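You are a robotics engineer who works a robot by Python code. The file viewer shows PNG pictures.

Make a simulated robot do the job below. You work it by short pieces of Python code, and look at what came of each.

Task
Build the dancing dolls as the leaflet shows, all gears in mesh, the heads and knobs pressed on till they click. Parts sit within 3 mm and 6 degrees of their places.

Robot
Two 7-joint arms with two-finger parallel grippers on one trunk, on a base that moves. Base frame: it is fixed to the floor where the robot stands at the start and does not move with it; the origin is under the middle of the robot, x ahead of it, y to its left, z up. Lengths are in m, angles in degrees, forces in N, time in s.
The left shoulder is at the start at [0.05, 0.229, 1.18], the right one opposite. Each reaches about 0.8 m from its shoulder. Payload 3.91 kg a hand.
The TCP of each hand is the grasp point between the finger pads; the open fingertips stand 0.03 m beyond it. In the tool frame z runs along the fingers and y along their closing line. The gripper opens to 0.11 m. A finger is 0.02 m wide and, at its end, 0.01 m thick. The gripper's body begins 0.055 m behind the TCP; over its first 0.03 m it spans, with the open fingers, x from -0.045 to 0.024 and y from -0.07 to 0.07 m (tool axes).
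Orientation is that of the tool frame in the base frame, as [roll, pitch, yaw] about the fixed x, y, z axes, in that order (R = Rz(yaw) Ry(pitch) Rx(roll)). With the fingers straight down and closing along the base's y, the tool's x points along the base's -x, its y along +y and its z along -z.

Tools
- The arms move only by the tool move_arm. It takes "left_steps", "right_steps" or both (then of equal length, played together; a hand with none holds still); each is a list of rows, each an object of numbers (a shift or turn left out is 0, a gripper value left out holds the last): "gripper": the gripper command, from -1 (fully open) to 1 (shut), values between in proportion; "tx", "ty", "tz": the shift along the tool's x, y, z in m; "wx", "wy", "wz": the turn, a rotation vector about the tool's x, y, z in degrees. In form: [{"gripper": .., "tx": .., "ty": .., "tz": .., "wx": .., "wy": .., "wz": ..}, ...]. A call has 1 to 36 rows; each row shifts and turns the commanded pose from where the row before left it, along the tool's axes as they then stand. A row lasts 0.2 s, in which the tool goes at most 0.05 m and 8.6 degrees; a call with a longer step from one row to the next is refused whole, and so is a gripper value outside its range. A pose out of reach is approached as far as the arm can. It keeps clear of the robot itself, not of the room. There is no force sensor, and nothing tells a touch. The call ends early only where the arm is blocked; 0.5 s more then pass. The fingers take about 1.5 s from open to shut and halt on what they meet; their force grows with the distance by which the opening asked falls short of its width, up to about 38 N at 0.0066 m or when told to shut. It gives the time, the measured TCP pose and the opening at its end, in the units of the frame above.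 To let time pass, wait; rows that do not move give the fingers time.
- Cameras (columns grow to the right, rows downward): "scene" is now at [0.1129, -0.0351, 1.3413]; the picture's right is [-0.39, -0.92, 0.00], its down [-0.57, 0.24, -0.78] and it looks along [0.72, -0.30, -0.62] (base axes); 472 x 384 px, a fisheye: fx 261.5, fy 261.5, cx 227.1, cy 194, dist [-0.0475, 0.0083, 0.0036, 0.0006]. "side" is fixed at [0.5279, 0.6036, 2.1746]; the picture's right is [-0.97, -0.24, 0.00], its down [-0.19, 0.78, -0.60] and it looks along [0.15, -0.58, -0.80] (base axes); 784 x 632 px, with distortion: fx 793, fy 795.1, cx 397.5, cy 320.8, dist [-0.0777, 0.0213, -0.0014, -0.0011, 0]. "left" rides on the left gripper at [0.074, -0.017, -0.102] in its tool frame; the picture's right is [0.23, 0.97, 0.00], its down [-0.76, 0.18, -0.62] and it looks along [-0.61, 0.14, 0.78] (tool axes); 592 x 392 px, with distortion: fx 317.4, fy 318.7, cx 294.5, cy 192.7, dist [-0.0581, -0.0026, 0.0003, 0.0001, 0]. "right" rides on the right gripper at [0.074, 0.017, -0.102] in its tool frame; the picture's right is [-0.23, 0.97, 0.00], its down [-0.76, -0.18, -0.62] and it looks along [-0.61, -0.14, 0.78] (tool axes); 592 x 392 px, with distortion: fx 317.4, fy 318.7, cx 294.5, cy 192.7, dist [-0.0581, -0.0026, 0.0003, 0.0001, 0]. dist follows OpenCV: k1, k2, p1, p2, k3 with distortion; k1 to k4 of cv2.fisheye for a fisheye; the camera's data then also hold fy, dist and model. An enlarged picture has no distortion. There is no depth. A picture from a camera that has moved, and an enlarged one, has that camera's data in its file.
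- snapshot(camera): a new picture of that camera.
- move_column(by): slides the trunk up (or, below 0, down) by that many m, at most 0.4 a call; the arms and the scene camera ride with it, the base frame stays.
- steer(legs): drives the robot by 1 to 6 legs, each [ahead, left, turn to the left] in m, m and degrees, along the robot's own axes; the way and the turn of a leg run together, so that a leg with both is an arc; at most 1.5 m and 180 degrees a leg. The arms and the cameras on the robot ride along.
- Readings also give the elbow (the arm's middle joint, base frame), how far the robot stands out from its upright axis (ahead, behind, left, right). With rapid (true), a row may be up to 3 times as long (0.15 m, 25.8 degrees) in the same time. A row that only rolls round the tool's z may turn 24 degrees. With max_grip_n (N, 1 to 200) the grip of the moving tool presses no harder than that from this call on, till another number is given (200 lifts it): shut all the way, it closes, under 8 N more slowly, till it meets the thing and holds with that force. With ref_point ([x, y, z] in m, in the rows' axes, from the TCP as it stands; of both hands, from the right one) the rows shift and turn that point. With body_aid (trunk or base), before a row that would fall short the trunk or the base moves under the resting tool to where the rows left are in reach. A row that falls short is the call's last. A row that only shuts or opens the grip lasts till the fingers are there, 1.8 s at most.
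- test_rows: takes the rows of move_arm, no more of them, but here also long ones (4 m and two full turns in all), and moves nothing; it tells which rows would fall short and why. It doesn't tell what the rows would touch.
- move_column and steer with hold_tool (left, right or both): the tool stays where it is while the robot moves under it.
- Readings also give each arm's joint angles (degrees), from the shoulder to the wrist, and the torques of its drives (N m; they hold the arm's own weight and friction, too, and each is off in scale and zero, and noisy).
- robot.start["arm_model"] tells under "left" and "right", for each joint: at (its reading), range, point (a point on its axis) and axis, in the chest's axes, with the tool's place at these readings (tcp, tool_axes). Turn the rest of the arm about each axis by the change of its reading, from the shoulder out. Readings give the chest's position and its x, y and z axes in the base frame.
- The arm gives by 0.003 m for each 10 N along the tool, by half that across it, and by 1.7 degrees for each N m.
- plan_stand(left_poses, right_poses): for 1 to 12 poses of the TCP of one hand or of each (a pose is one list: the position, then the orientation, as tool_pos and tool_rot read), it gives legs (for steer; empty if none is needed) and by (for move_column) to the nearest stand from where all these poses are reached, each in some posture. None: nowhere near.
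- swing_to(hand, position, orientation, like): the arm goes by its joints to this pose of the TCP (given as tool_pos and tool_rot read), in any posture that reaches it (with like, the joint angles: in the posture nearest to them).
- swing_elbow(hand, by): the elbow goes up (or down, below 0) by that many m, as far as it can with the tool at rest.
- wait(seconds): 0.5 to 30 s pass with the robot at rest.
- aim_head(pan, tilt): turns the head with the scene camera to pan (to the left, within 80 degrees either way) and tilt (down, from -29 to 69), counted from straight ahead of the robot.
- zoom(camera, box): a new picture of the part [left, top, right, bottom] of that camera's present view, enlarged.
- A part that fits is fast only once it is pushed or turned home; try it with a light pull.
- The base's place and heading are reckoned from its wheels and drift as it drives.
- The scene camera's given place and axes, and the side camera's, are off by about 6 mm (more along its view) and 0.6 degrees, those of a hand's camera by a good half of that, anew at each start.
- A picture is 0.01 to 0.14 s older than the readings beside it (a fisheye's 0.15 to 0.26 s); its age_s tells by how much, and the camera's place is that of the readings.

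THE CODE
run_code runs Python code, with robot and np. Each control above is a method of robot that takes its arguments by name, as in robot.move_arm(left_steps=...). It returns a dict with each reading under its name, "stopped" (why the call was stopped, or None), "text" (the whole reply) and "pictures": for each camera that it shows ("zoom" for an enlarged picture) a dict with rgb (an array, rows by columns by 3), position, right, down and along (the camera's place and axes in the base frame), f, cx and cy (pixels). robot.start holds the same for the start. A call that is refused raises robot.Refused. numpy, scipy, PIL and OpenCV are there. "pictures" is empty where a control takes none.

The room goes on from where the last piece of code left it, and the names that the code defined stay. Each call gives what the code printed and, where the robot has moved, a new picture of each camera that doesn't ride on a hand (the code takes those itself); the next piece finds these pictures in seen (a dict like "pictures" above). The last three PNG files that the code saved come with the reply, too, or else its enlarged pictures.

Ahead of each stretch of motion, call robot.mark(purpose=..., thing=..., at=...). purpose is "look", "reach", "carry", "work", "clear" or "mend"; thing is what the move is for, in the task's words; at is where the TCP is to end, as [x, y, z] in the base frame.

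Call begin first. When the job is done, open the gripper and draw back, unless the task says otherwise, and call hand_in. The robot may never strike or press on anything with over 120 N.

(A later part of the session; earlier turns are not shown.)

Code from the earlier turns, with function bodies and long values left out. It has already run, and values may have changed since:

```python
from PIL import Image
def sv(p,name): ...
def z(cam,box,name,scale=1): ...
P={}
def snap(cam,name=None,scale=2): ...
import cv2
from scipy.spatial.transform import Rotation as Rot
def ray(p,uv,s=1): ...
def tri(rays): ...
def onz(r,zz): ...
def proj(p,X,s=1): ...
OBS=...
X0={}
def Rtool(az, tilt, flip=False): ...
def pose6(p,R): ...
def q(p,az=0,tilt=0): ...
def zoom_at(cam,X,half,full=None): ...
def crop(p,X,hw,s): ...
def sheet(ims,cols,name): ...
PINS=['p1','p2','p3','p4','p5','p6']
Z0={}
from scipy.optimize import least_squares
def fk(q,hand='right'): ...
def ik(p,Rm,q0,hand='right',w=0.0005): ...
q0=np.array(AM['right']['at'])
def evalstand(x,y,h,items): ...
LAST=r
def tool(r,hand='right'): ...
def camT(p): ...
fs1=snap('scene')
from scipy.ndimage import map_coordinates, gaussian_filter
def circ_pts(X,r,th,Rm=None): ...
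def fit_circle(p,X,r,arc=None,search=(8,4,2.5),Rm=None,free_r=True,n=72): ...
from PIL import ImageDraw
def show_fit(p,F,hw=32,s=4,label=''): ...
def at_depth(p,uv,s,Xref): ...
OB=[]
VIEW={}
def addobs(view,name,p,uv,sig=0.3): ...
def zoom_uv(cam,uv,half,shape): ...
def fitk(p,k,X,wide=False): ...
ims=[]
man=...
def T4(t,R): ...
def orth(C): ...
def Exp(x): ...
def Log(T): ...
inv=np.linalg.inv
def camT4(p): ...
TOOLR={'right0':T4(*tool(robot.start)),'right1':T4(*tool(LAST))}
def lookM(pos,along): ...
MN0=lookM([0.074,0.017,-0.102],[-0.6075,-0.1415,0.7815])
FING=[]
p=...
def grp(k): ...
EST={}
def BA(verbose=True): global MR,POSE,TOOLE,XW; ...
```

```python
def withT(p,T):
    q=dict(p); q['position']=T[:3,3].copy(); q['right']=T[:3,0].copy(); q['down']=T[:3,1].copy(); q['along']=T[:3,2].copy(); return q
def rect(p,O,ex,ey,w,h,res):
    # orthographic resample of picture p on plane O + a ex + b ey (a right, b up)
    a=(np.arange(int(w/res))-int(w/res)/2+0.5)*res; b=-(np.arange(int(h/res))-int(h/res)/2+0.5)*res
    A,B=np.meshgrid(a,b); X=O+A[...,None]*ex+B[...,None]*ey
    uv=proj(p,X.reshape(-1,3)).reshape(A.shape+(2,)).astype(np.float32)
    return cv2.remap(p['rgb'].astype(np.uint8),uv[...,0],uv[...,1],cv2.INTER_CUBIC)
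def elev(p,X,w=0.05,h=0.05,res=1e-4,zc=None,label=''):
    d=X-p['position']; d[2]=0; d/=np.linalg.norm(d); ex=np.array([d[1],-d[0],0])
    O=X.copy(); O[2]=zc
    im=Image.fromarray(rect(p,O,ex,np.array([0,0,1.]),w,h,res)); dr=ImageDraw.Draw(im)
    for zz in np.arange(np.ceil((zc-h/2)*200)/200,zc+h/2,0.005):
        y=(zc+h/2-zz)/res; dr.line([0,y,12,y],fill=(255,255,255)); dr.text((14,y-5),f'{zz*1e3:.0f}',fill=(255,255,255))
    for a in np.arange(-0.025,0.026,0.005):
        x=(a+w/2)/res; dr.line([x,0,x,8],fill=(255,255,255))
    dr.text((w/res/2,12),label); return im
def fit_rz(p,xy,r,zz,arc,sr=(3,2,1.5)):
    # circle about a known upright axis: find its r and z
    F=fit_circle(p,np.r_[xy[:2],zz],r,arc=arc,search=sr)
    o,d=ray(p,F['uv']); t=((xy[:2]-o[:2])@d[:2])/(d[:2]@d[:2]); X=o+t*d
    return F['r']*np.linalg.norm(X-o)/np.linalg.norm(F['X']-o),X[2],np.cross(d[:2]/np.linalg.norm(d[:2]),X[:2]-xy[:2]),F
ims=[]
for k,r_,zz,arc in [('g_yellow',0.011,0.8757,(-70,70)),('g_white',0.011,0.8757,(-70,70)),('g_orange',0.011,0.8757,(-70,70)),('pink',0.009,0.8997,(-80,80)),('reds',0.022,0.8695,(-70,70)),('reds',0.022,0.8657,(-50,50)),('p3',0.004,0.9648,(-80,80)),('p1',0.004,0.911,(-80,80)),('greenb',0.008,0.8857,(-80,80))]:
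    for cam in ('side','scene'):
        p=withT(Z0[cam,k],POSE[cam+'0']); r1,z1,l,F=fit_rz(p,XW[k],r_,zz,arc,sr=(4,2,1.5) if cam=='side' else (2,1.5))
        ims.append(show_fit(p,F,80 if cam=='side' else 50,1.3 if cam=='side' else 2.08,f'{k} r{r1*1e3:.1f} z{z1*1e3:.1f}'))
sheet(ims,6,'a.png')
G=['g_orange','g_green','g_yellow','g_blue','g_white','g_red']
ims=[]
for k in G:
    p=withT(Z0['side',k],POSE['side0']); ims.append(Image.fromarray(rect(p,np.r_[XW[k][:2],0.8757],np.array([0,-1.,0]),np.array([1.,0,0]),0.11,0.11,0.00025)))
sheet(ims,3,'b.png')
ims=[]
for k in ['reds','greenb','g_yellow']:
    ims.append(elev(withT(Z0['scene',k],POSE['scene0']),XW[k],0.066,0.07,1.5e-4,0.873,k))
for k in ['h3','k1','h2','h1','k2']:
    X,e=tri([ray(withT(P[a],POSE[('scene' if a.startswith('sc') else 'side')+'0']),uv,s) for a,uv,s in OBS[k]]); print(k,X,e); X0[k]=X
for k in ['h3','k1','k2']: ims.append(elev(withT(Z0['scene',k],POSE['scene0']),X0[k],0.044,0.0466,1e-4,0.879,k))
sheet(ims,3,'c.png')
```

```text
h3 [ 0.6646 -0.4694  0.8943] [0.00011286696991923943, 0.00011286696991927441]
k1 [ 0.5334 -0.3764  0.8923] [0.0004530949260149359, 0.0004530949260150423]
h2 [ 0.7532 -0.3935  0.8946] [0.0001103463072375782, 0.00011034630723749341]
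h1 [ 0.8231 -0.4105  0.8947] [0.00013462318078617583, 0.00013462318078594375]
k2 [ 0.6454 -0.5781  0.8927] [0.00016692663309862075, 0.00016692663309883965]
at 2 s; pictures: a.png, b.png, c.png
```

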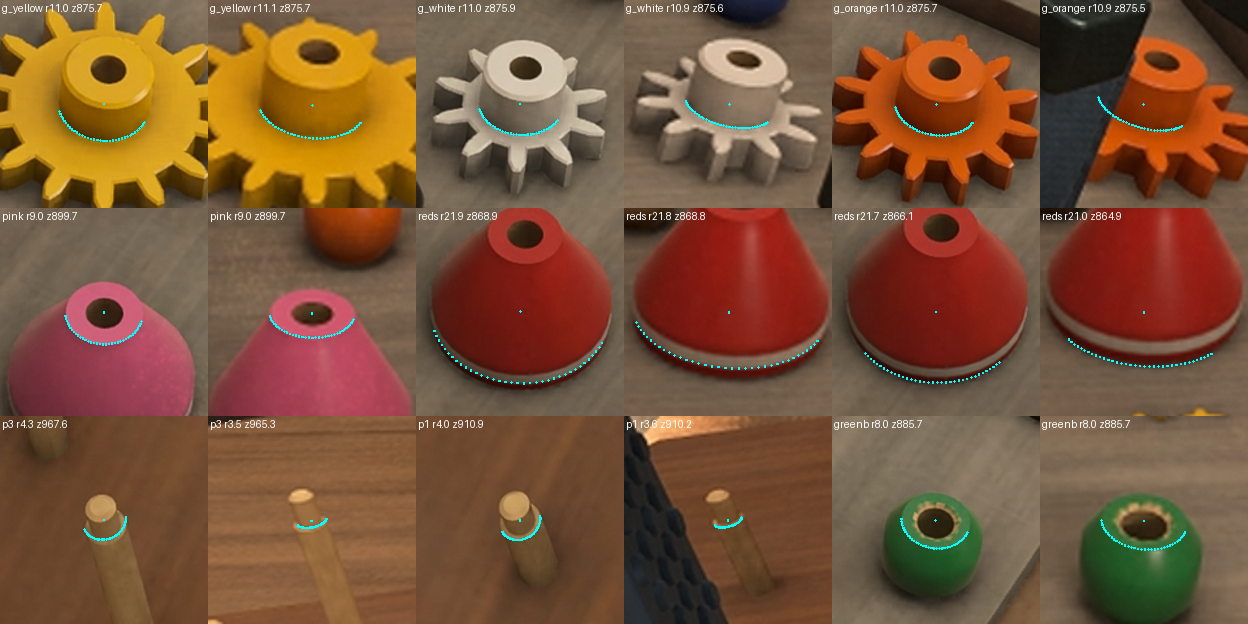

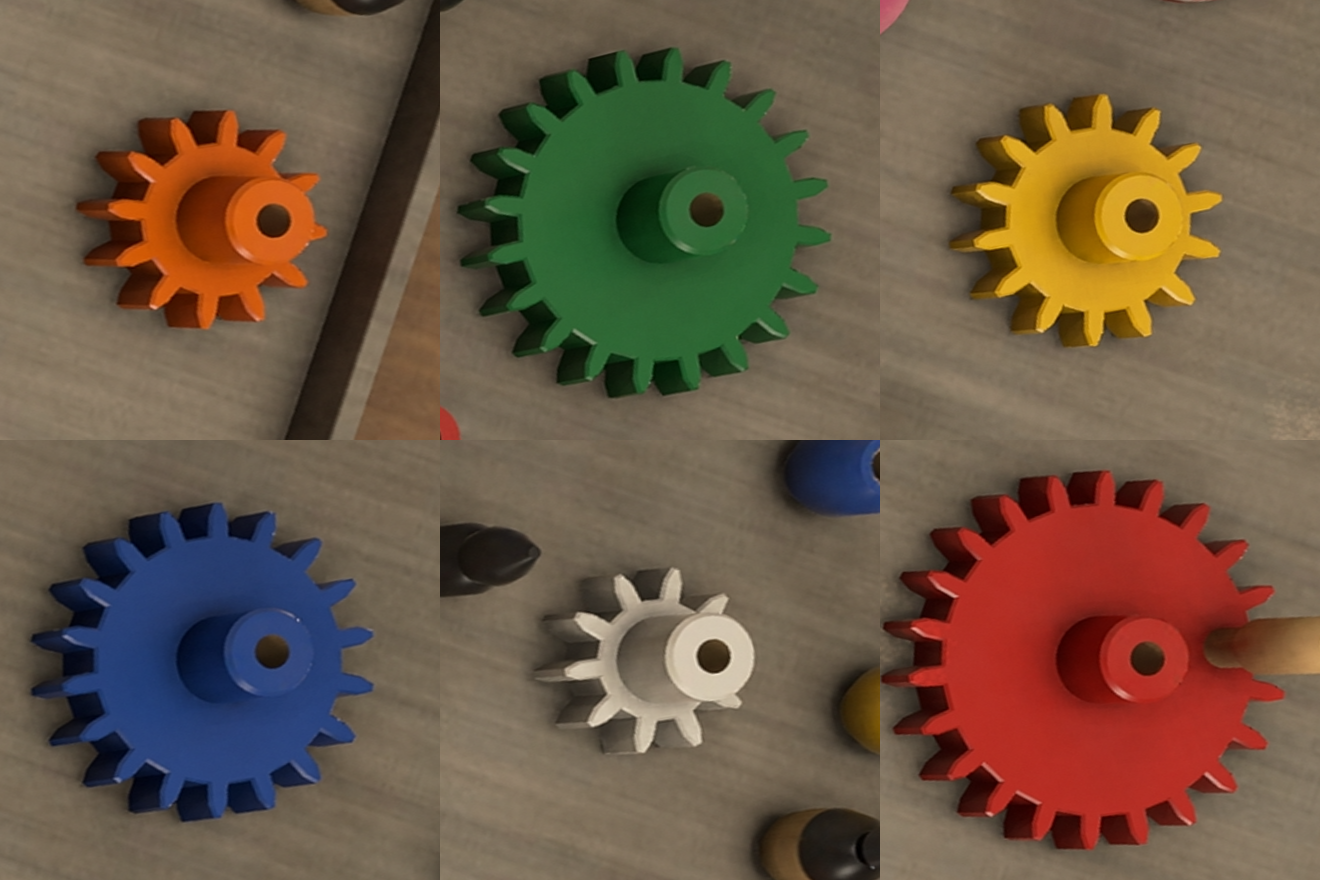

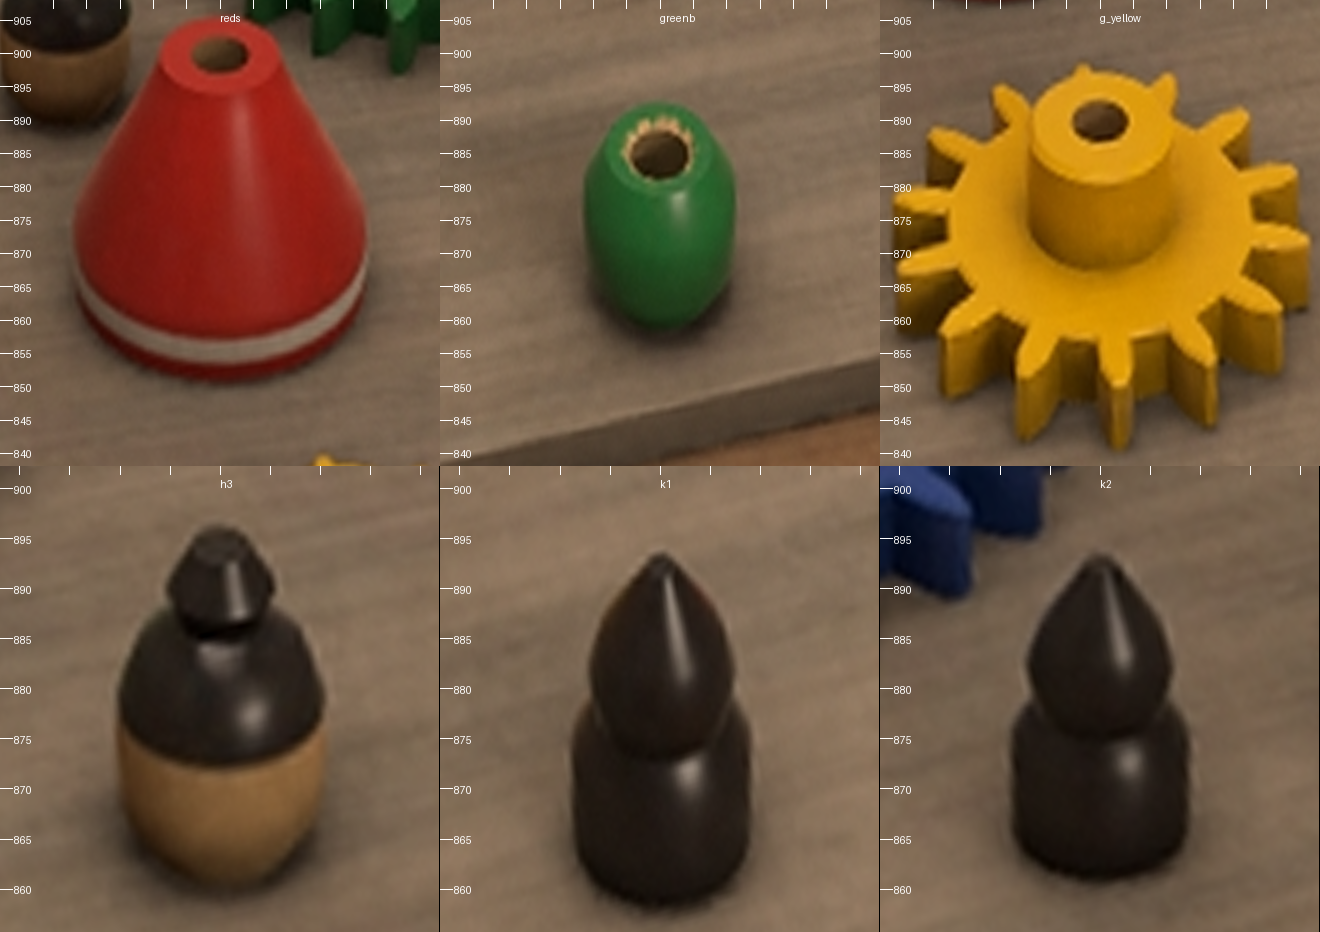

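```python
NT=dict(g_orange=12,g_green=20,g_yellow=14,g_blue=18,g_white=10,g_red=22)
def tooth_outline(N,ph):
    rp=0.002*N; pts=[];nrm=[]
    for i in range(N):
        a=np.radians(ph+360*i/N); er=np.array([np.cos(a),np.sin(a),0]); et=np.array([-np.sin(a),np.cos(a),0])
        for rr,h in ((-0.0035,0.0021),(-0.002,0.0021),(-0.0005,0.0021),(0.001,0.00175),(0.0025,0.0012)):
            for sg in (-1,1): pts.append(er*(rp+rr)+et*h*sg); nrm.append(et*sg)
    return np.array(pts),np.array(nrm)
def gear_phase(p,C,N,Rm=np.eye(3),mask=None):
    img=gaussian_filter(p['rgb'].astype(float),(0.8,0.8,0)); phs=np.arange(0,360/N,0.25); sc=[]
    H,W=img.shape[:2]
    for ph in phs:
        X,n=tooth_outline(N,ph); X=X@Rm.T+C; n=n@Rm.T
        a=proj(p,X+n*0.0004); b=proj(p,X-n*0.0004)
        ok=(a[:,0]>1)&(a[:,0]<W-2)&(a[:,1]>1)&(a[:,1]<H-2)
        va=np.stack([map_coordinates(img[...,k],[a[ok,1],a[ok,0]],order=1) for k in range(3)],1)
        vb=np.stack([map_coordinates(img[...,k],[b[ok,1],b[ok,0]],order=1) for k in range(3)],1)
        sc.append(np.sqrt(np.linalg.norm(va-vb,axis=1)).mean())
    return phs[int(np.argmax(sc))],max(sc)/np.median(sc)
PH0={}
for k in G:
    a=gear_phase(withT(Z0['side',k],POSE['side0']),np.r_[XW[k][:2],XW[k][2]-0.014],NT[k]); b=gear_phase(withT(Z0['scene',k],POSE['scene0']),np.r_[XW[k][:2],XW[k][2]-0.014],NT[k])
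    PH0[k]=a[0]; print(k,a,b)
PIN_OF=dict(g_orange='p6',g_green='p5',g_yellow='p4',g_blue='p3',g_white='p2',g_red='p1')
def mesh_phase(gi,phi,gj):
    d=XW[PIN_OF[gj]]-XW[PIN_OF[gi]]; al=np.degrees(np.arctan2(d[1],d[0]))
    ai=(phi-al)*NT[gi]/360; aj=0.5-ai
    return (al+180+aj*360/NT[gj])%(360/NT[gj])
PHT={'g_red':(PH0['g_red']-10.7)%(360/22)}
for a,b in zip(G[::-1][:-1],G[::-1][1:]): PHT[b]=mesh_phase(a,PHT[a],b)
for k in G: print(k,'turn by',round((PHT[k]-PH0[k])%(360/NT[k]),1),'mod',round(360/NT[k],2))

t0,R0_=tool(LAST)
CMD=dict(p=TOOLE['right1'][:3,3].copy(),R=Rtool(24.62,0),g=-1.0)
def gcmd(w): return float(np.clip(1-w/0.055,-1,1))
def plan(wps,vmax=0.22,acc=0.35,start=None):
    """wps: dicts p, optional R, w(opening), blend (m), v (top speed on the way to it). Rounded corners, eased speed."""
    st=start or CMD
    Pp=[st['p']]+[np.array(w['p'],float) for w in wps]; n=len(wps)
    Ls=[np.linalg.norm(Pp[i+1]-Pp[i]) for i in range(n)]
    bl=[0]+[min(wps[i].get('blend',0.0),Ls[i]*(0.95 if i==0 else 0.5 if wps[i-1].get('blend',0) else 0.95),Ls[i+1]*(0.95 if not wps[i+1].get('blend',0) else 0.5)) for i in range(n-1)]+[0]
    pts=[Pp[0]];par=[0.];vl=[0]
    for i in range(n):
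        d=(Pp[i+1]-Pp[i])/max(Ls[i],1e-9); v=wps[i].get('v',vmax)
        for s in np.linspace(bl[i],Ls[i]-bl[i+1],60)[1:]: pts.append(Pp[i]+d*s);par.append(i+s/max(Ls[i],1e-9));vl.append(v)
        if i<n-1 and bl[i+1]>0:
            b=bl[i+1]; d2=(Pp[i+2]-Pp[i+1])/Ls[i+1]; A=Pp[i+1]-d*b; B=Pp[i+1]+d2*b; v2=wps[i+1].get('v',vmax)
            for t in np.linspace(0,1,40)[1:]:
                pts.append((1-t)**2*A+2*t*(1-t)*Pp[i+1]+t*t*B); par.append((1-t)*(i+1-b/Ls[i])+t*(i+1+b/Ls[i+1])); vl.append(v*(1-t)+v2*t)
    pts=np.array(pts);par=np.array(par);vl=np.array(vl,float)
    keep=np.r_[True,np.linalg.norm(np.diff(pts,axis=0),axis=1)>1e-7]; pts,par,vl=pts[keep],par[keep],vl[keep]
    ds=np.linalg.norm(np.diff(pts,axis=0),axis=1); s=np.r_[0,np.cumsum(ds)]
    sk=np.interp(np.arange(n+1),par,s)
    Rk=[(0.,st['R'])]+[(sk[i+1],w['R']) for i,w in enumerate(wps) if 'R' in w]
    gk=[(0.,st['g'])]+[(sk[i+1],gcmd(w['w'])) for i,w in enumerate(wps) if 'w' in w]
    def Rat(x):
        for (a,Ra),(b,Rb) in zip(Rk[:-1],Rk[1:]):
            if x<=b:
                t=(x-a)/max(b-a,1e-9); t=0.5*t+0.5*t*t*(3-2*t); return Ra*Rot.from_rotvec((Ra.inv()*Rb).as_rotvec()*t)
        return Rk[-1][1]
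    Rs=[Rat(x) for x in s]; da=np.array([(a.inv()*b).magnitude() for a,b in zip(Rs[:-1],Rs[1:])])
    vl[1:]=np.minimum(vl[1:],np.radians(38)*ds/np.maximum(da,1e-9))
    tg=np.diff(pts,axis=0)/ds[:,None]; kap=np.linalg.norm(np.diff(tg,axis=0),axis=1)/(0.5*(ds[1:]+ds[:-1]))
    vl[1:-1]=np.minimum(vl[1:-1],np.maximum(np.sqrt(acc*1.5/np.maximum(kap,1e-6)),0.012))
    vl[0]=0;vl[-1]=0
    for i in range(1,len(vl)): vl[i]=min(vl[i],np.sqrt(vl[i-1]**2+2*acc*ds[i-1]))
    for i in range(len(vl)-2,-1,-1): vl[i]=min(vl[i],np.sqrt(vl[i+1]**2+2*acc*0.7*ds[i]))
    T=np.r_[0,np.cumsum(2*ds/np.maximum(vl[1:]+vl[:-1],1e-6))]; m=max(1,int(np.ceil(T[-1]/0.2)))
    ss=np.interp(np.linspace(0,T[-1],m+1)[1:],T,s)
    return [dict(p=np.array([np.interp(x,s,pts[:,k]) for k in range(3)]),R=Rat(x),g=float(np.interp(x,*zip(*gk)))) for x in ss]
def rows_of(seq,start=None):
    cur=start or CMD; rows=[]
    for q_ in seq:
        t=cur['R'].inv().apply(q_['p']-cur['p']); w=(cur['R'].inv()*q_['R']).as_rotvec(degrees=True)
        rows.append(dict(tx=float(t[0]),ty=float(t[1]),tz=float(t[2]),wx=float(w[0]),wy=float(w[1]),wz=float(w[2]),gripper=float(q_['g']))); cur=q_
    return rows
LOG=[]
def run(seq,**kw):
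    global LAST
    r=robot.move_arm(right_steps=rows_of(seq),**kw); LAST=r
    CMD.update(seq[-1]); t,R=tool(r)
    print(f"t {r['time']} rows {len(seq)} stopped {r['stopped']} pos {t} read-cmd mm {np.round((t-CMD['p'])*1e3,1)} rot {np.round((R*CMD['R'].inv()).as_rotvec(degrees=True),2)} w {r['right_gripper_width']}")
    print('  q',r['right_joint angles'],'tau',r['right_joint torques'],'chest',r['chest position'],'elbow',r['right_elbow'])
    if r['stopped'] or 'short' in r['text']: print(r['text'])
    LOG.append((dict(CMD),r)); return r
def test(seq,start=None): print(len(seq),robot.test_rows(right_steps=rows_of(seq,start))['text'])
ZT=XW['g_orange'][2]-0.024
xy=XW['g_orange'][:2]
seq=plan([dict(p=[0.68,-0.45,1.05],blend=0.15),dict(p=[*xy,0.995],R=Rtool(-20,0),w=0.036,blend=0.04),dict(p=[*xy,0.945])])
test(seq)
```

```text
g_orange (np.float64(23.0), np.float64(2.109912359561256)) (np.float64(22.75), np.float64(1.4719001531851437))
g_green (np.float64(12.75), np.float64(2.1084279279645135)) (np.float64(12.25), np.float64(1.6647402537849942))
g_yellow (np.float64(23.5), np.float64(2.4452829457669454)) (np.float64(23.5), np.float64(1.8162868326089836))
g_blue (np.float64(0.0), np.float64(2.0717932925325853)) (np.float64(0.0), np.float64(1.585678853663657))
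g_white (np.float64(25.5), np.float64(2.277599970519855)) (np.float64(25.25), np.float64(1.6581985943046662))
g_red (np.float64(14.0), np.float64(2.070899549648847)) (np.float64(13.75), np.float64(1.786469782534269))
g_orange turn by 29.3 mod 30.0
g_green turn by 17.1 mod 18.0
g_yellow turn by 14.0 mod 25.71
g_blue turn by 10.0 mod 20.0
g_white turn by 25.7 mod 36.0
g_red turn by 5.7 mod 16.36
17 right hand would fall short: row 14, 15, 16 (row 14: joint 2, 6 at its end (1 is at the shoulder); short by 0.031 m and 0.0 degrees; another posture of the arm reaches the last pose; with body_aid the robot looks for a place from which the rows are in reach)
at 2 s; pictures: scene, side
```

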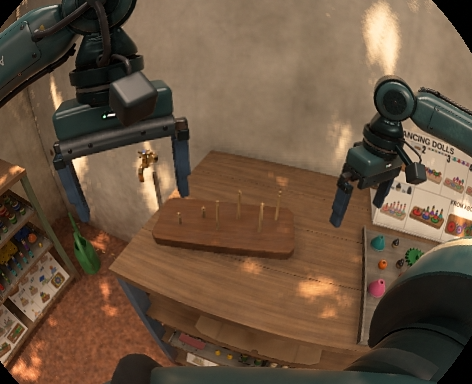

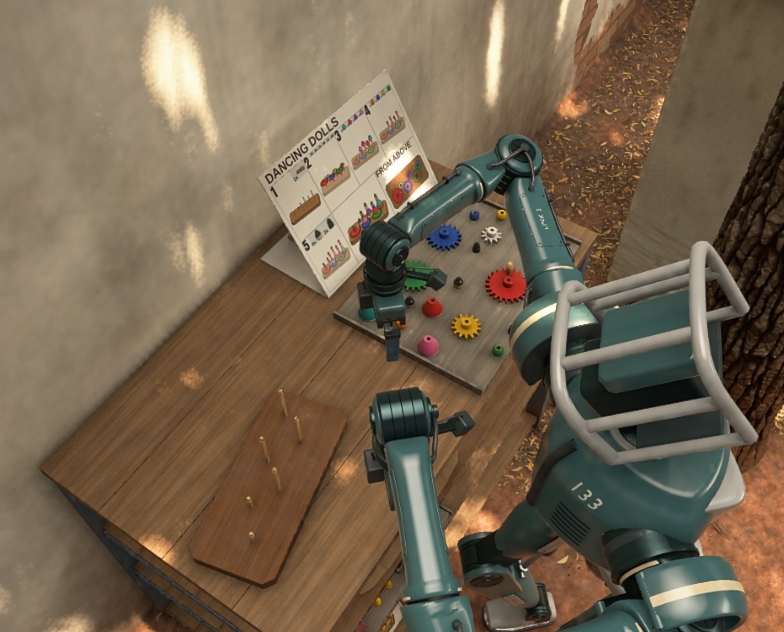

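```python
CH=np.array([0.3130,0.0215,1.180]); RB=Rot.from_euler('z',24.62,degrees=True)
def ikw(p,R,qi,w=0.0005):
    return ik(RB.inv().apply(np.array(p)-CH),(RB.inv()*R).as_matrix(),np.array(qi,float),w=w)
def fkw(q):
    a,b,pts=fk(q); return RB.apply(a)+CH,RB*Rot.from_matrix(b),[RB.apply(x)+CH for x in pts]
for j1 in (50,70,90,110):
    qq,e=ikw([*xy,0.995],Rtool(-20,0),[j1,125,-90,80,90,-80,0]); print(j1,np.round(qq),e,fkw(qq)[2][3])
    tr=[fkw(q0+(qq-q0)*t) for t in np.linspace(0,1,9)]
    print('   ',[np.round(t[0],2).tolist() for t in tr])
    print('   tilt',[round(np.degrees(np.arccos(-t[1].as_matrix()[2,2]))) for t in tr])
for az in (-20,-60,-90,20):
  for via in ([0.68,-0.45,1.05],[0.75,-0.5,1.05],[0.66,-0.40,0.99]):
    seq=plan([dict(p=via,blend=0.15),dict(p=[*xy,0.97],R=Rtool(az,0),w=0.036,blend=0.02),dict(p=[*xy,0.907])])
    print(az,via,end=' ');test(seq)
```

```text
50 [  44.  144. -108.   87.  139.  -55.  -36.] 2.1239783942522135e-06 [ 0.3796 -0.4172  1.3468]
    [[0.75, -0.18, 1.09], [0.75, -0.21, 1.06], [0.76, -0.25, 1.05], [0.76, -0.31, 1.03], [0.74, -0.37, 1.02], [0.72, -0.44, 1.01], [0.67, -0.51, 1.0], [0.6, -0.58, 1.0], [0.51, -0.63, 0.99]]
   tilt [0, 6, 10, 13, 13, 11, 8, 4, 0]
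70 [  44.  144. -108.   87.  139.  -55.  -36.] 2.490151601467039e-06 [ 0.3796 -0.4172  1.3468]
    [[0.75, -0.18, 1.09], [0.75, -0.21, 1.06], [0.76, -0.25, 1.05], [0.76, -0.31, 1.03], [0.74, -0.37, 1.02], [0.72, -0.44, 1.01], [0.67, -0.51, 1.0], [0.6, -0.58, 1.0], [0.51, -0.63, 0.99]]
   tilt [0, 6, 10, 13, 13, 11, 8, 4, 0]
90 [  44.  144. -108.   87.  139.  -55.  -36.] 2.8582448627746535e-06 [ 0.3796 -0.4172  1.3468]
    [[0.75, -0.18, 1.09], [0.75, -0.21, 1.06], [0.76, -0.25, 1.05], [0.76, -0.31, 1.03], [0.74, -0.37, 1.02], [0.72, -0.44, 1.01], [0.67, -0.51, 1.0], [0.6, -0.58, 1.0], [0.51, -0.63, 0.99]]
   tilt [0, 6, 10, 13, 13, 11, 8, 4, 0]
110 [  44.  144. -108.   87.  139.  -55.  -36.] 3.227591370861972e-06 [ 0.3796 -0.4172  1.3468]
    [[0.75, -0.18, 1.09], [0.75, -0.21, 1.06], [0.76, -0.25, 1.05], [0.76, -0.31, 1.03], [0.74, -0.37, 1.02], [0.72, -0.44, 1.01], [0.67, -0.51, 1.0], [0.6, -0.58, 1.0], [0.51, -0.63, 0.99]]
   tilt [0, 6, 10, 13, 13, 11, 8, 4, 0]
-20 [0.68, -0.45, 1.05] 18 right hand would fall short: row 13, 14, 15, 16, 18 (row 13: joint 2, 6 at its end (1 is at the shoulder); short by 0.038 m and 2.0 degrees; another posture of the arm reaches the last pose; with body_aid the robot looks for a place from which the rows are in reach)
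-20 [0.75, -0.5, 1.05] 19 every row is in reach
-20 [0.66, -0.4, 0.99] 19 every row is in reach
-60 [0.68, -0.45, 1.05] 19 right hand would fall short: row 14, 16, 17 (row 14: joint 2, 6 at its end (1 is at the shoulder); short by 0.037 m and 4.0 degrees; another posture of the arm reaches the last pose; with body_aid the robot looks for a place from which the rows are in reach)
-60 [0.75, -0.5, 1.05] 20 every row is in reach
-60 [0.66, -0.4, 0.99] 19 every row is in reach
-90 [0.68, -0.45, 1.05] 22 right hand would fall short: row 17, 19, 20 (row 17: joint 2, 6 at its end (1 is at the shoulder); short by 0.037 m and 6.0 degrees; another posture of the arm reaches the last pose; with body_aid the robot looks for a place from which the rows are in reach)
-90 [0.75, -0.5, 1.05] 22 every row is in reach
-90 [0.66, -0.4, 0.99] 22 every row is in reach
20 [0.68, -0.45, 1.05] 18 right hand would fall short: row 13, 14, 15, 16, 18 (row 13: joint 2, 6 at its end (1 is at the shoulder); short by 0.038 m and 0.0 degrees; another posture of the arm reaches the last pose; with body_aid the robot looks for a place from which the rows are in reach)
20 [0.75, -0.5, 1.05] 19 every row is in reach
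20 [0.66, -0.4, 0.99] 19 every row is in reach
at 2 s; pictures: scene, side
```

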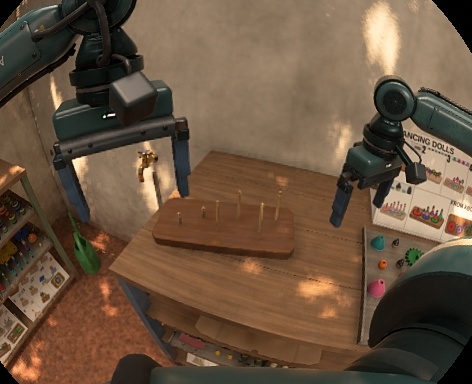

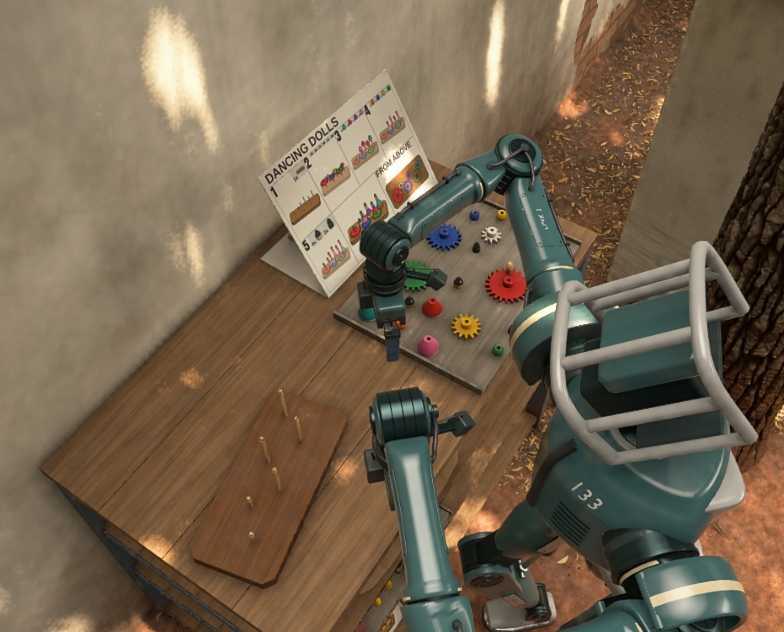

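```python
def W(p,az,tilt=0): return dict(p=np.array(p,float),R=Rtool(az,tilt),g=0.3)
def trip(k,pin,a1,a2,zt=1.0,via=(0.78,-0.33)):
    x=XW.get(k,X0[k]); pn=XW[pin]
    return [W([*x[:2],0.96],a1),W([*x[:2],0.905],a1),W([*x[:2],0.97],a1),W([*via,zt],(a1+a2)/2),W([*pn[:2],1.03],a2),W([*pn[:2],0.928],a2),W([*pn[:2],1.02],a2),W([*via,zt],(a1+a2)/2)]
s0=[W([0.70,-0.42,0.99],0)]
test(s0+trip('g_orange','p6',-20,10)+trip('g_green','p5',-20,10))
test(s0+trip('g_orange','p1',-20,10)+trip('g_white','p2',-20,10))
test(s0+trip('g_yellow','p4',-20,10)+trip('g_red','p1',-38,-49))
test([W([0.85,-0.05,1.03],10),W([*XW['p1'][:2],1.0],10),W([*XW['p1'][:2],0.93],10)])
```

```text
17 every row is in reach
Traceback (most recent call last):
  File "code22", line 7, in <module>
    test(s0+trip('g_orange','p1',-20,10)+trip('g_white','p2',-20,10))
    ~~~~^^^^^^^^^^^^^^^^^^^^^^^^^^^^^^^^^^^^^^^^^^^^^^^^^^^^^^^^^^^^^
  File "code20", line 86, in test
    def test(seq,start=None): print(len(seq),robot.test_rows(right_steps=rows_of(seq,start))['text'])
                                             ~~~~~~~~~~~~~~~^^^^^^^^^^^^^^^^^^^^^^^^^^^^^^^^
Refused: row 17 goes too far
at 2 s; pictures: scene, side
```

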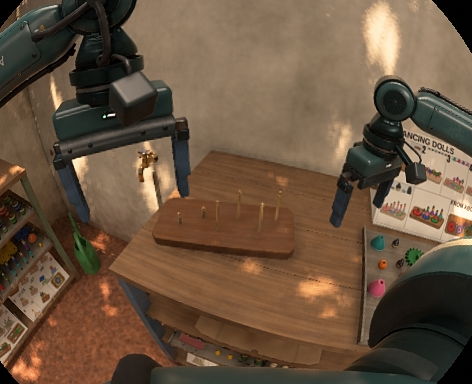

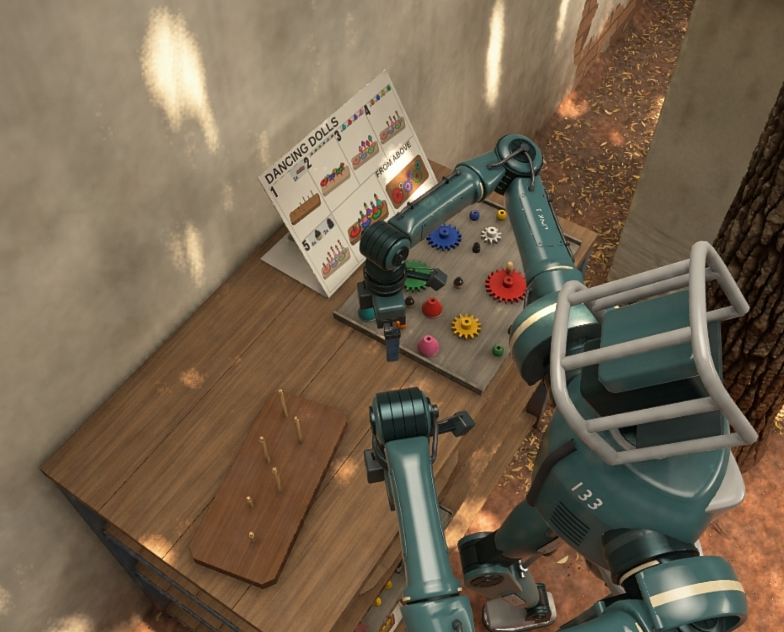

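```python
test(s0+trip('g_orange','p1',-20,10))
test(s0+trip('g_red','p1',-38,-49))
xy=XW['g_orange'][:2]
seq=plan([dict(p=[0.70,-0.42,1.0],blend=0.17),dict(p=[*xy,0.985],R=Rtool(-20,0),w=0.040,blend=0.04),dict(p=[*xy,0.955])])
test(seq)
if 'every row' in robot.test_rows(right_steps=rows_of(seq))['text']:
    robot.mark(purpose='reach',thing='orange gear',at=[*map(float,xy),0.907])
    run(seq); P['R2']=snap('right','a.png')
```

```text
9 every row is in reach
9 right hand would fall short: row 6, 7, 8, 9 (row 6: joint 1, 2 at its end (1 is at the shoulder); short by 0.11 m and 1.0 degrees; another posture of the arm reaches the last pose; with body_aid the robot looks for a place from which the rows are in reach)
17 every row is in reach
t 6.1 rows 17 stopped None pos [ 0.5098 -0.6331  0.9563] read-cmd mm [-0.9  0.9  1.3] rot [-0.03  0.22 -0.2 ] w 0.0403
  q [59.3, 144.1, -108.8, 86.6, 121.7, -57.7, -26.5] tau [-9.01, 5.65, 4.57, -3.55, -0.13, 0.2, -0.03] chest [0.3136, 0.0221, 1.1803] elbow [0.3478, -0.4325, 1.2978]
at 6 s; pictures: scene, side, a.png
```

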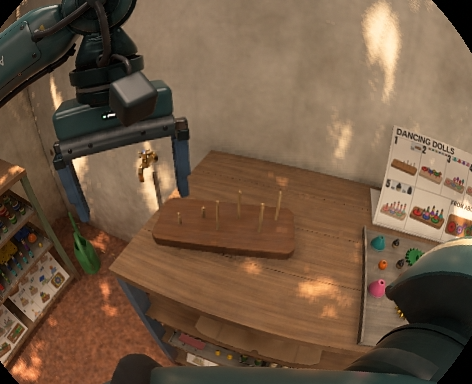

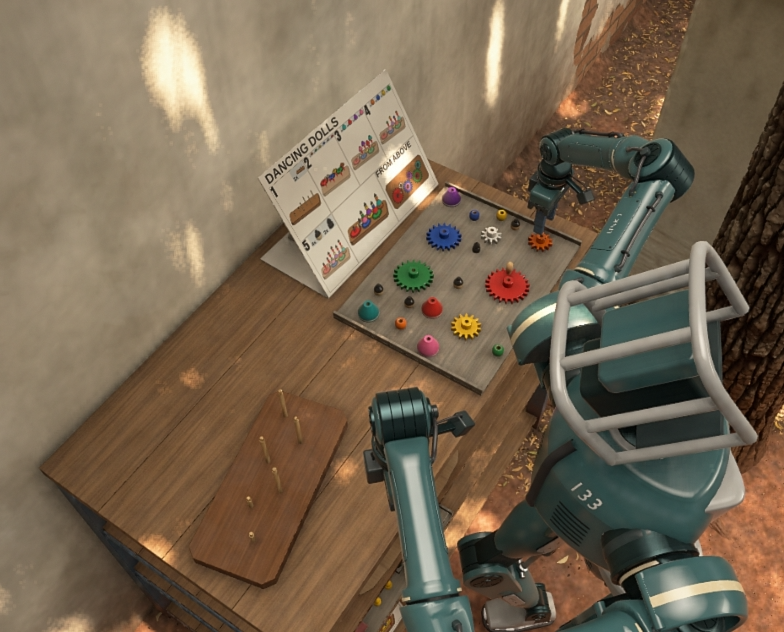

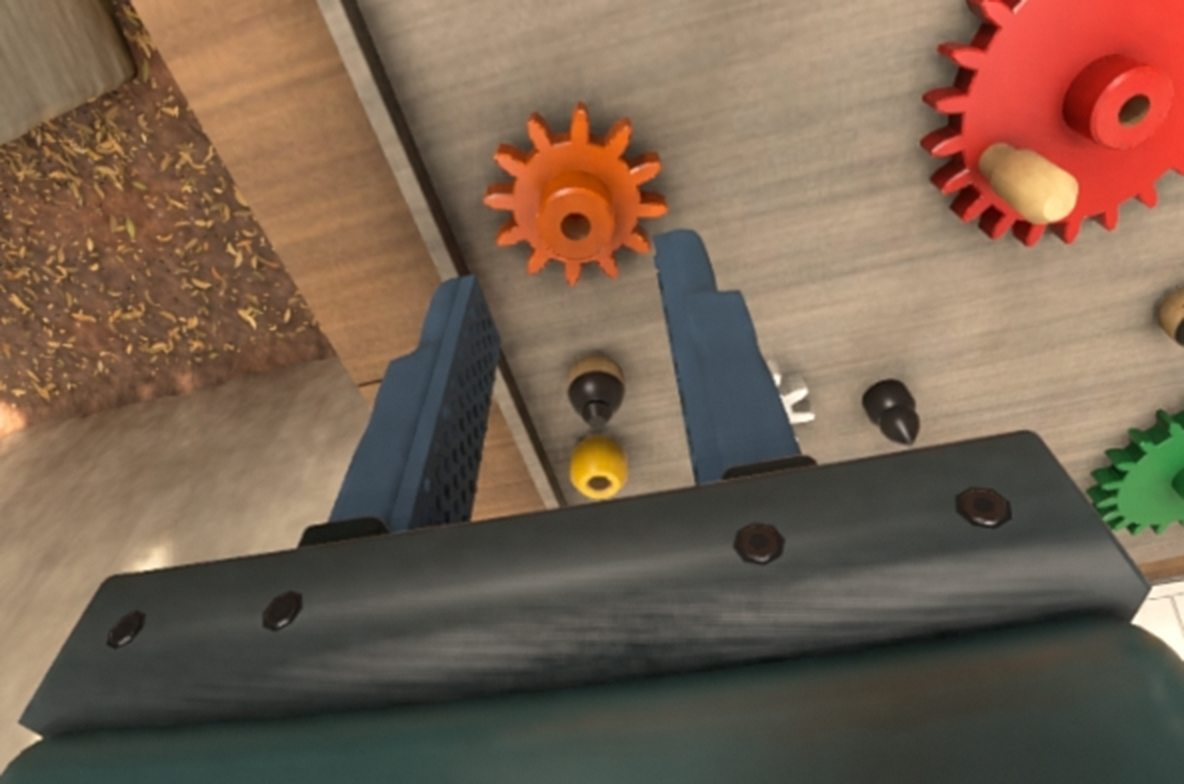

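```python
NV=[1]
def pred_right():
    full=snap('right'); Mn=MN0@Exp(EST['m_nom'])
    Ta=T4(*tool(LAST)); Tb=camT4(full)@inv(Mn); Tt=Ta@Exp(0.5*Log(inv(Ta)@Tb))
    return full,Tt
def look(names,ba=True,fn='a.png',wide=True):
    NV[0]+=1; vw=f'right{NV[0]}'; full,Tt=pred_right(); Tc=Tt@MR; fl=withT(full,Tc); ims=[]
    TOOLR[vw]=T4(*tool(LAST)); VIEW[vw]=camT(full)
    for k in names:
        uv=proj(fl,XW[k])[0]
        if not(0<uv[0]<592 and 0<uv[1]<392): print(k,'out of view'); continue
        p=zoom_uv('right',uv,60,full['rgb'].shape); q_=withT(p,Tc)
        F=fitk(q_,k,XW[k],wide); F=fitk(q_,k,F['X'])
        addobs(vw,k,p,F['uv'],sig=0.5); mm=p['f']/((XW[k]-q_['position'])@q_['along'])*1e-3
        hw=int(9*mm); ims.append(show_fit(p,F,hw,140/hw,f"{k} {F['r']*1e3:.2f} {F['rms']:.2f}"))
    sheet(ims,4,fn)
    if ba: BA()
    return vw
vw=look(['g_orange','yellowb','g_red'])
print(TOOLE[vw][:3,3]-CMD['p'],Rot.from_matrix(TOOLE[vw][:3,:3]@CMD['R'].as_matrix().T).as_rotvec(degrees=True)); print(XW['g_orange'])
fs=snap('scene')
for k in ('p1','p6'):
    p=zoom_uv('scene',proj(withT(fs,POSE['scene1']),XW[k])[0],32,fs['rgb'].shape); q_=withT(p,POSE['scene1']); F=fitk(q_,k,XW[k]); print(k,(F['X']-XW[k])*1e3)
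```

```text
cost 34.40496076396864 dof 97
drift [ 7.32  0.35 -0.12] +- [1.29 1.26 0.11]
m_scene [-2.89  1.72 -7.82  0.57 -0.07 -0.35] +- [1.29 1.23 1.29 0.09 0.11 0.09]
m_left [-0.66  2.79  4.65 -0.25  0.06 -0.07] +- [2.02 1.81 1.52 0.19 0.24 0.16]
m_right [ 3.61 -2.02  0.73 -0.46  0.18  0.2 ] +- [0.49 0.52 1.43 0.14 0.16 0.09]
m_nom [-0.17  0.13  0.12 -0.01 -0.03 -0.01] +- [0.31 0.31 0.31 0.07 0.07 0.07]
fing [-0.32  0.4  -0.07] +- [0.18 0.52 0.49]
z_body [885.34] +- [1.55]
z_gear [890.39] +- [1.53]
z_long [973.39] +- [1.47]
z_short [919.44] +- [1.55]
z_skirt [900.32] +- [1.53]
worst [('right0', 'greenb', array([0.4 , 0.23])), ('right0', 'g_red', array([-0.23,  0.02])), ('scene0', 'p3', array([0.11, 0.16])), ('scene0', 'p4', array([-0.14, -0.1 ])), ('scene0', 'g_white', array([ 0.11, -0.02])), ('fing', '1-1', array([ 0.04, -0.09])), ('scene0', 'blueb', array([-0.03,  0.1 ])), ('scene0', 'g_orange', array([-0.06, -0.08]))]
[-0.0001  0.0009  0.001 ] [-0.0154  0.2401 -0.1978]
[ 0.5107 -0.6331  0.8904]
p1 [-0.2504  0.0777 -0.3195]
p6 [-0.1752 -0.3881 -0.2427]
at 6 s; pictures: a.png
```

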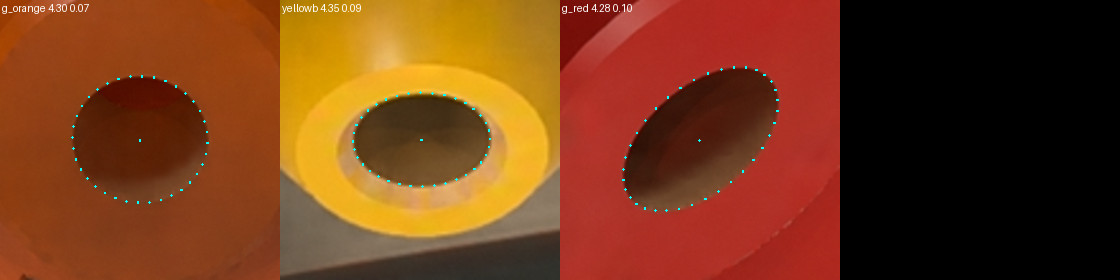

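```python
P['fingL2']=z('right',[205,120,285,185],'a.png',2)
P['fingR2']=z('right',[305,100,385,165],'b.png',2)
for pn,sy in (('fingL2',-1),('fingR2',1)):
    q_=withT(P[pn],MR); fg=EST['fing']*1e-3
    print(proj(q_,np.array([[sx*(0.01+fg[0]),sy*(0.0201+fg[1]),0.03+fg[2]] for sx in (1,-1)]),2))
```

```text
6.00 times; it has an f, cx and cy of its own
5.98 times; it has an f, cx and cy of its own
[[512.7542 206.5263]
 [669.7465 608.8704]]
[[356.3638 222.1417]
 [436.8151 655.477 ]]
at 6 s; pictures: a.png, b.png
```

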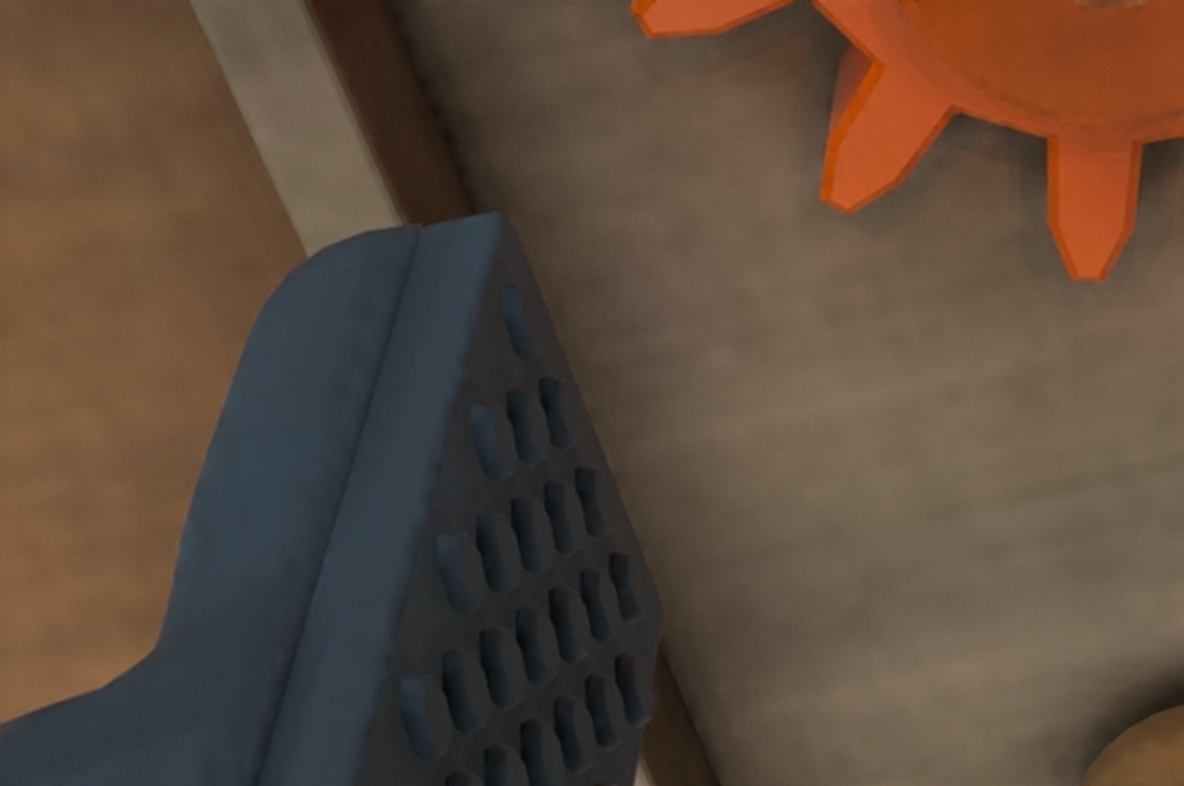

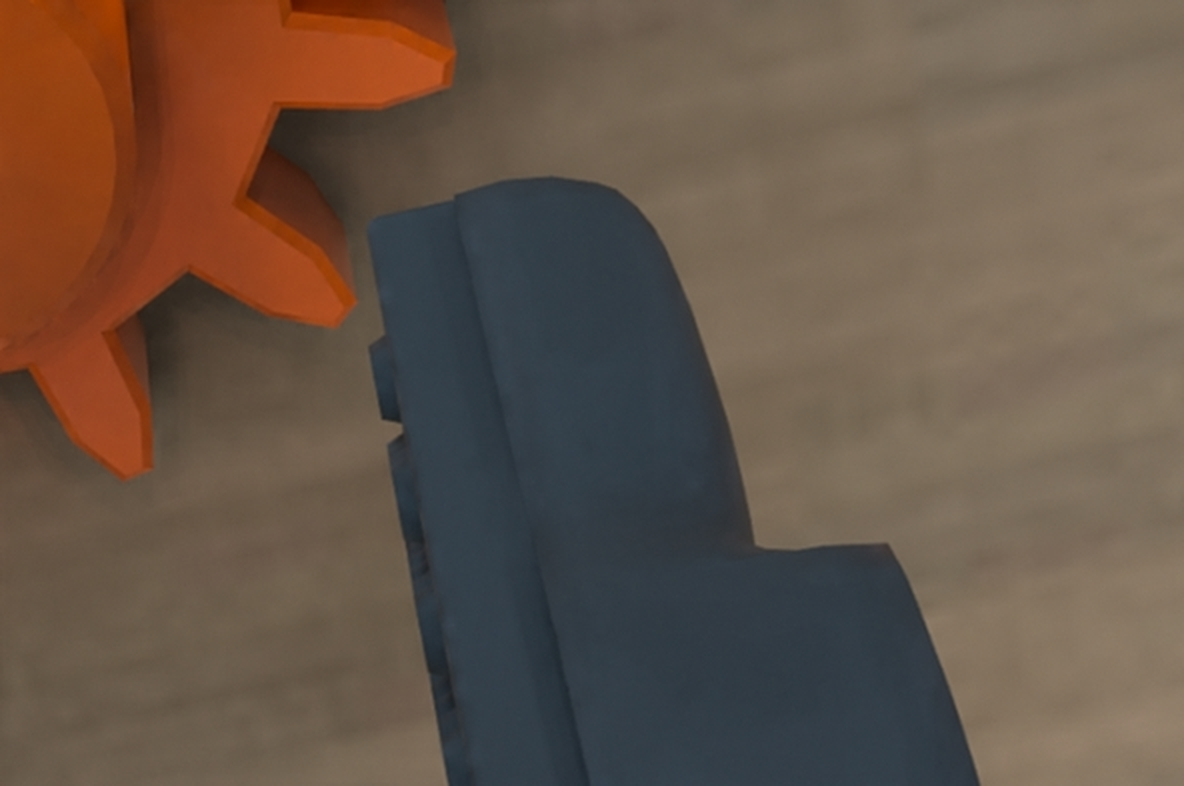

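```python
FING[:]=[(sx,sy,ob,0.055) for sx,sy,ob in FING]
for pn,uv,sx,sy in (('fingL2',(503,210),1,-1),('fingL2',(665,615),-1,-1),('fingR2',(367,219),1,1)):
    p=P[pn]; u=(uv[0]+.5)/2-.5; v=(uv[1]+.5)/2-.5
    FING.append((sx,sy,np.array([(u-p['cx'])/p['f'],(v-p['cy'])/p['f']]),0.02005))
def BA(verbose=True):
    views=list(VIEW); pts=sorted({o[1] for o in OB}); gs=sorted({grp(k) for k in pts})
    blocks=[('drift',3),('m_scene',6),('m_left',6),('m_right',6),('m_nom',6),('fing',3)]+[('v_'+v,6) for v in views]+[('xy_'+k,2) for k in pts]+[('z_'+g,1) for g in gs]
    ix={};n=0
    for b,m in blocks: ix[b]=slice(n,n+m);n+=m
    x0=np.zeros(n)
    for k in pts: x0[ix['xy_'+k]]=X0[k][:2]*1e3; x0[ix['z_'+grp(k)]]=X0[k][2]*1e3
    for b in ix:
        if b in EST: x0[ix[b]]=EST[b]
    V4={v:T4(VIEW[v][0],orth(VIEW[v][1])) for v in views}
    byv={v:[o for o in OB if o[0]==v] for v in views}
    def poses(x):
        D=x[ix['drift']]; TD=Exp(np.array([D[0],D[1],0,0,0,D[2]])); out={};tl={}
        M=MN0@Exp(x[ix['m_right']])
        for v in views:
            E=Exp(x[ix['v_'+v]])
            if v.startswith('right'): tl[v]=TOOLR[v]@E; T=tl[v]@M
            elif v.startswith('side'): T=V4[v]@E
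            else: T=V4[v]@E@Exp(x[ix['m_scene' if v.startswith('scene') else 'm_left']])
            out[v]=TD@T if v in('scene0','side0','right0') else T
        return out,tl,M
    def f(x,detail=False):
        out,tl,M=poses(x); R_=[];det=[]
        sg=lambda a,b:np.array([a]*3+[b]*3)
        R_+=[x[ix['drift']]/np.array([10,10,0.7]),x[ix['m_scene']]/sg(5,0.5),x[ix['m_left']]/sg(3,0.35),(x[ix['m_right']]-x[ix['m_nom']])/sg(3,0.35),x[ix['m_nom']]/sg(0.4,0.15),x[ix['fing']]/np.array([0.7,0.7,0.3])]
        Mn=MN0@Exp(x[ix['m_nom']])
        for v in views:
            e=x[ix['v_'+v]]
            if v.startswith('side'): R_.append(e/sg(6,0.6))
            else: R_.append(e/sg(0.55,0.08))
            if v.startswith('right'): R_.append(Log(inv(V4[v])@tl[v]@Mn)/sg(0.55,0.08))
            if not byv[v]: continue
            Ti=inv(out[v]); Xs=np.array([np.r_[x[ix['xy_'+o[1]]],x[ix['z_'+grp(o[1])]]] for o in byv[v]])*1e-3
            c=Xs@Ti[:3,:3].T+Ti[:3,3]; e=c[:,:2]/c[:,2:]-np.array([o[2] for o in byv[v]])
            sig=np.sqrt(np.array([o[3] for o in byv[v]])**2+(0.00006/c[:,2])**2)
            R_.append((e/sig[:,None]).ravel()); det+=[(v,o[1],ee*cc*1e3) for o,ee,cc in zip(byv[v],e,c[:,2])]
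        Mi=inv(M); fg=x[ix['fing']]*1e-3
        for sx,sy,ob,hg in FING:
            c=Mi@np.array([sx*(0.01+fg[0]),sy*(hg+fg[1]),0.03+fg[2],1]); e=(c[:2]/c[2]-ob)*c[2]*1e3
            R_.append(e/0.15); det.append(('fing',f'{sx}{sy}',e))
        return det if detail else np.concatenate(R_)
    s=least_squares(f,x0,method='lm'); x=s.x
    for b in ix: EST[b]=x[ix[b]].copy()
    cov=np.sqrt(np.diag(inv(s.jac.T@s.jac)))
    global POSE,TOOLE,MR
    POSE,TOOLE,MR=poses(x)
    XW.update({k:np.r_[x[ix['xy_'+k]],x[ix['z_'+grp(k)]]]*1e-3 for k in pts})
    if verbose:
        print('cost',round(2*s.cost,1),'dof',len(s.fun)-n)
        for b in ix:
            if verbose>1 or b in('m_right','fing','z_gear','z_long'): print(b,np.round(x[ix[b]],2),'+-',np.round(cov[ix[b]],2))
        print('worst',[(a,b,np.round(c,2).tolist()) for a,b,c in sorted(f(x,True),key=lambda t:-np.linalg.norm(t[2]))[:6]])
BA()
def err_of(vw):
    T=TOOLE[vw]; return T[:3,3]-CMD['p'], Rot.from_matrix(T[:3,:3]@CMD['R'].as_matrix().T)
dp,dR=err_of(vw); print(dp,dR.as_rotvec(degrees=True),XW['g_orange'])
tgt=XW['g_orange']+[0,0,-0.014+0.002+0.03]
seq=plan([dict(p=tgt-dp,R=dR.inv()*Rtool(-20,0),v=0.06,w=0.034)])
seq+=[dict(seq[-1],g=1.0)]
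robot.mark(purpose='reach',thing='orange gear',at=tgt.tolist())
run(seq,max_grip_n=25); P['R3']=snap('right','a.png')
```

```text
cost 42.3 dof 103
m_right [ 3.52 -1.98 -0.78 -0.5   0.21  0.24] +- [0.39 0.39 0.54 0.12 0.13 0.06]
fing [-0.19  1.   -0.  ] +- [0.07 0.14 0.3 ]
z_gear [891.86] +- [0.74]
z_long [974.77] +- [0.75]
worst [('right0', 'greenb', [0.38, 0.2]), ('scene0', 'p3', [0.11, 0.16]), ('scene0', 'p4', [-0.14, -0.1]), ('fing', '-1-1', [-0.09, -0.13]), ('right0', 'g_red', [-0.15, 0.03]), ('fing', '-1-1', [0.03, 0.12])]
[-0.0001  0.0009  0.001 ] [-0.0108  0.2396 -0.2   ] [ 0.51   -0.6325  0.8919]
t 8.4 rows 6 stopped None pos [ 0.5101 -0.6319  0.9089] read-cmd mm [-0.   1.5  0. ] rot [-0.08  0.05  0.1 ] w 0.0206
  q [63.2, 140.4, -115.5, 85.0, 120.8, -52.1, -26.9] tau [-9.05, 5.46, 4.83, -3.31, -0.04, 0.15, -0.05] chest [0.3139, 0.022, 1.179] elbow [0.3545, -0.4431, 1.2757]
at 8 s; pictures: scene, side, a.png
```

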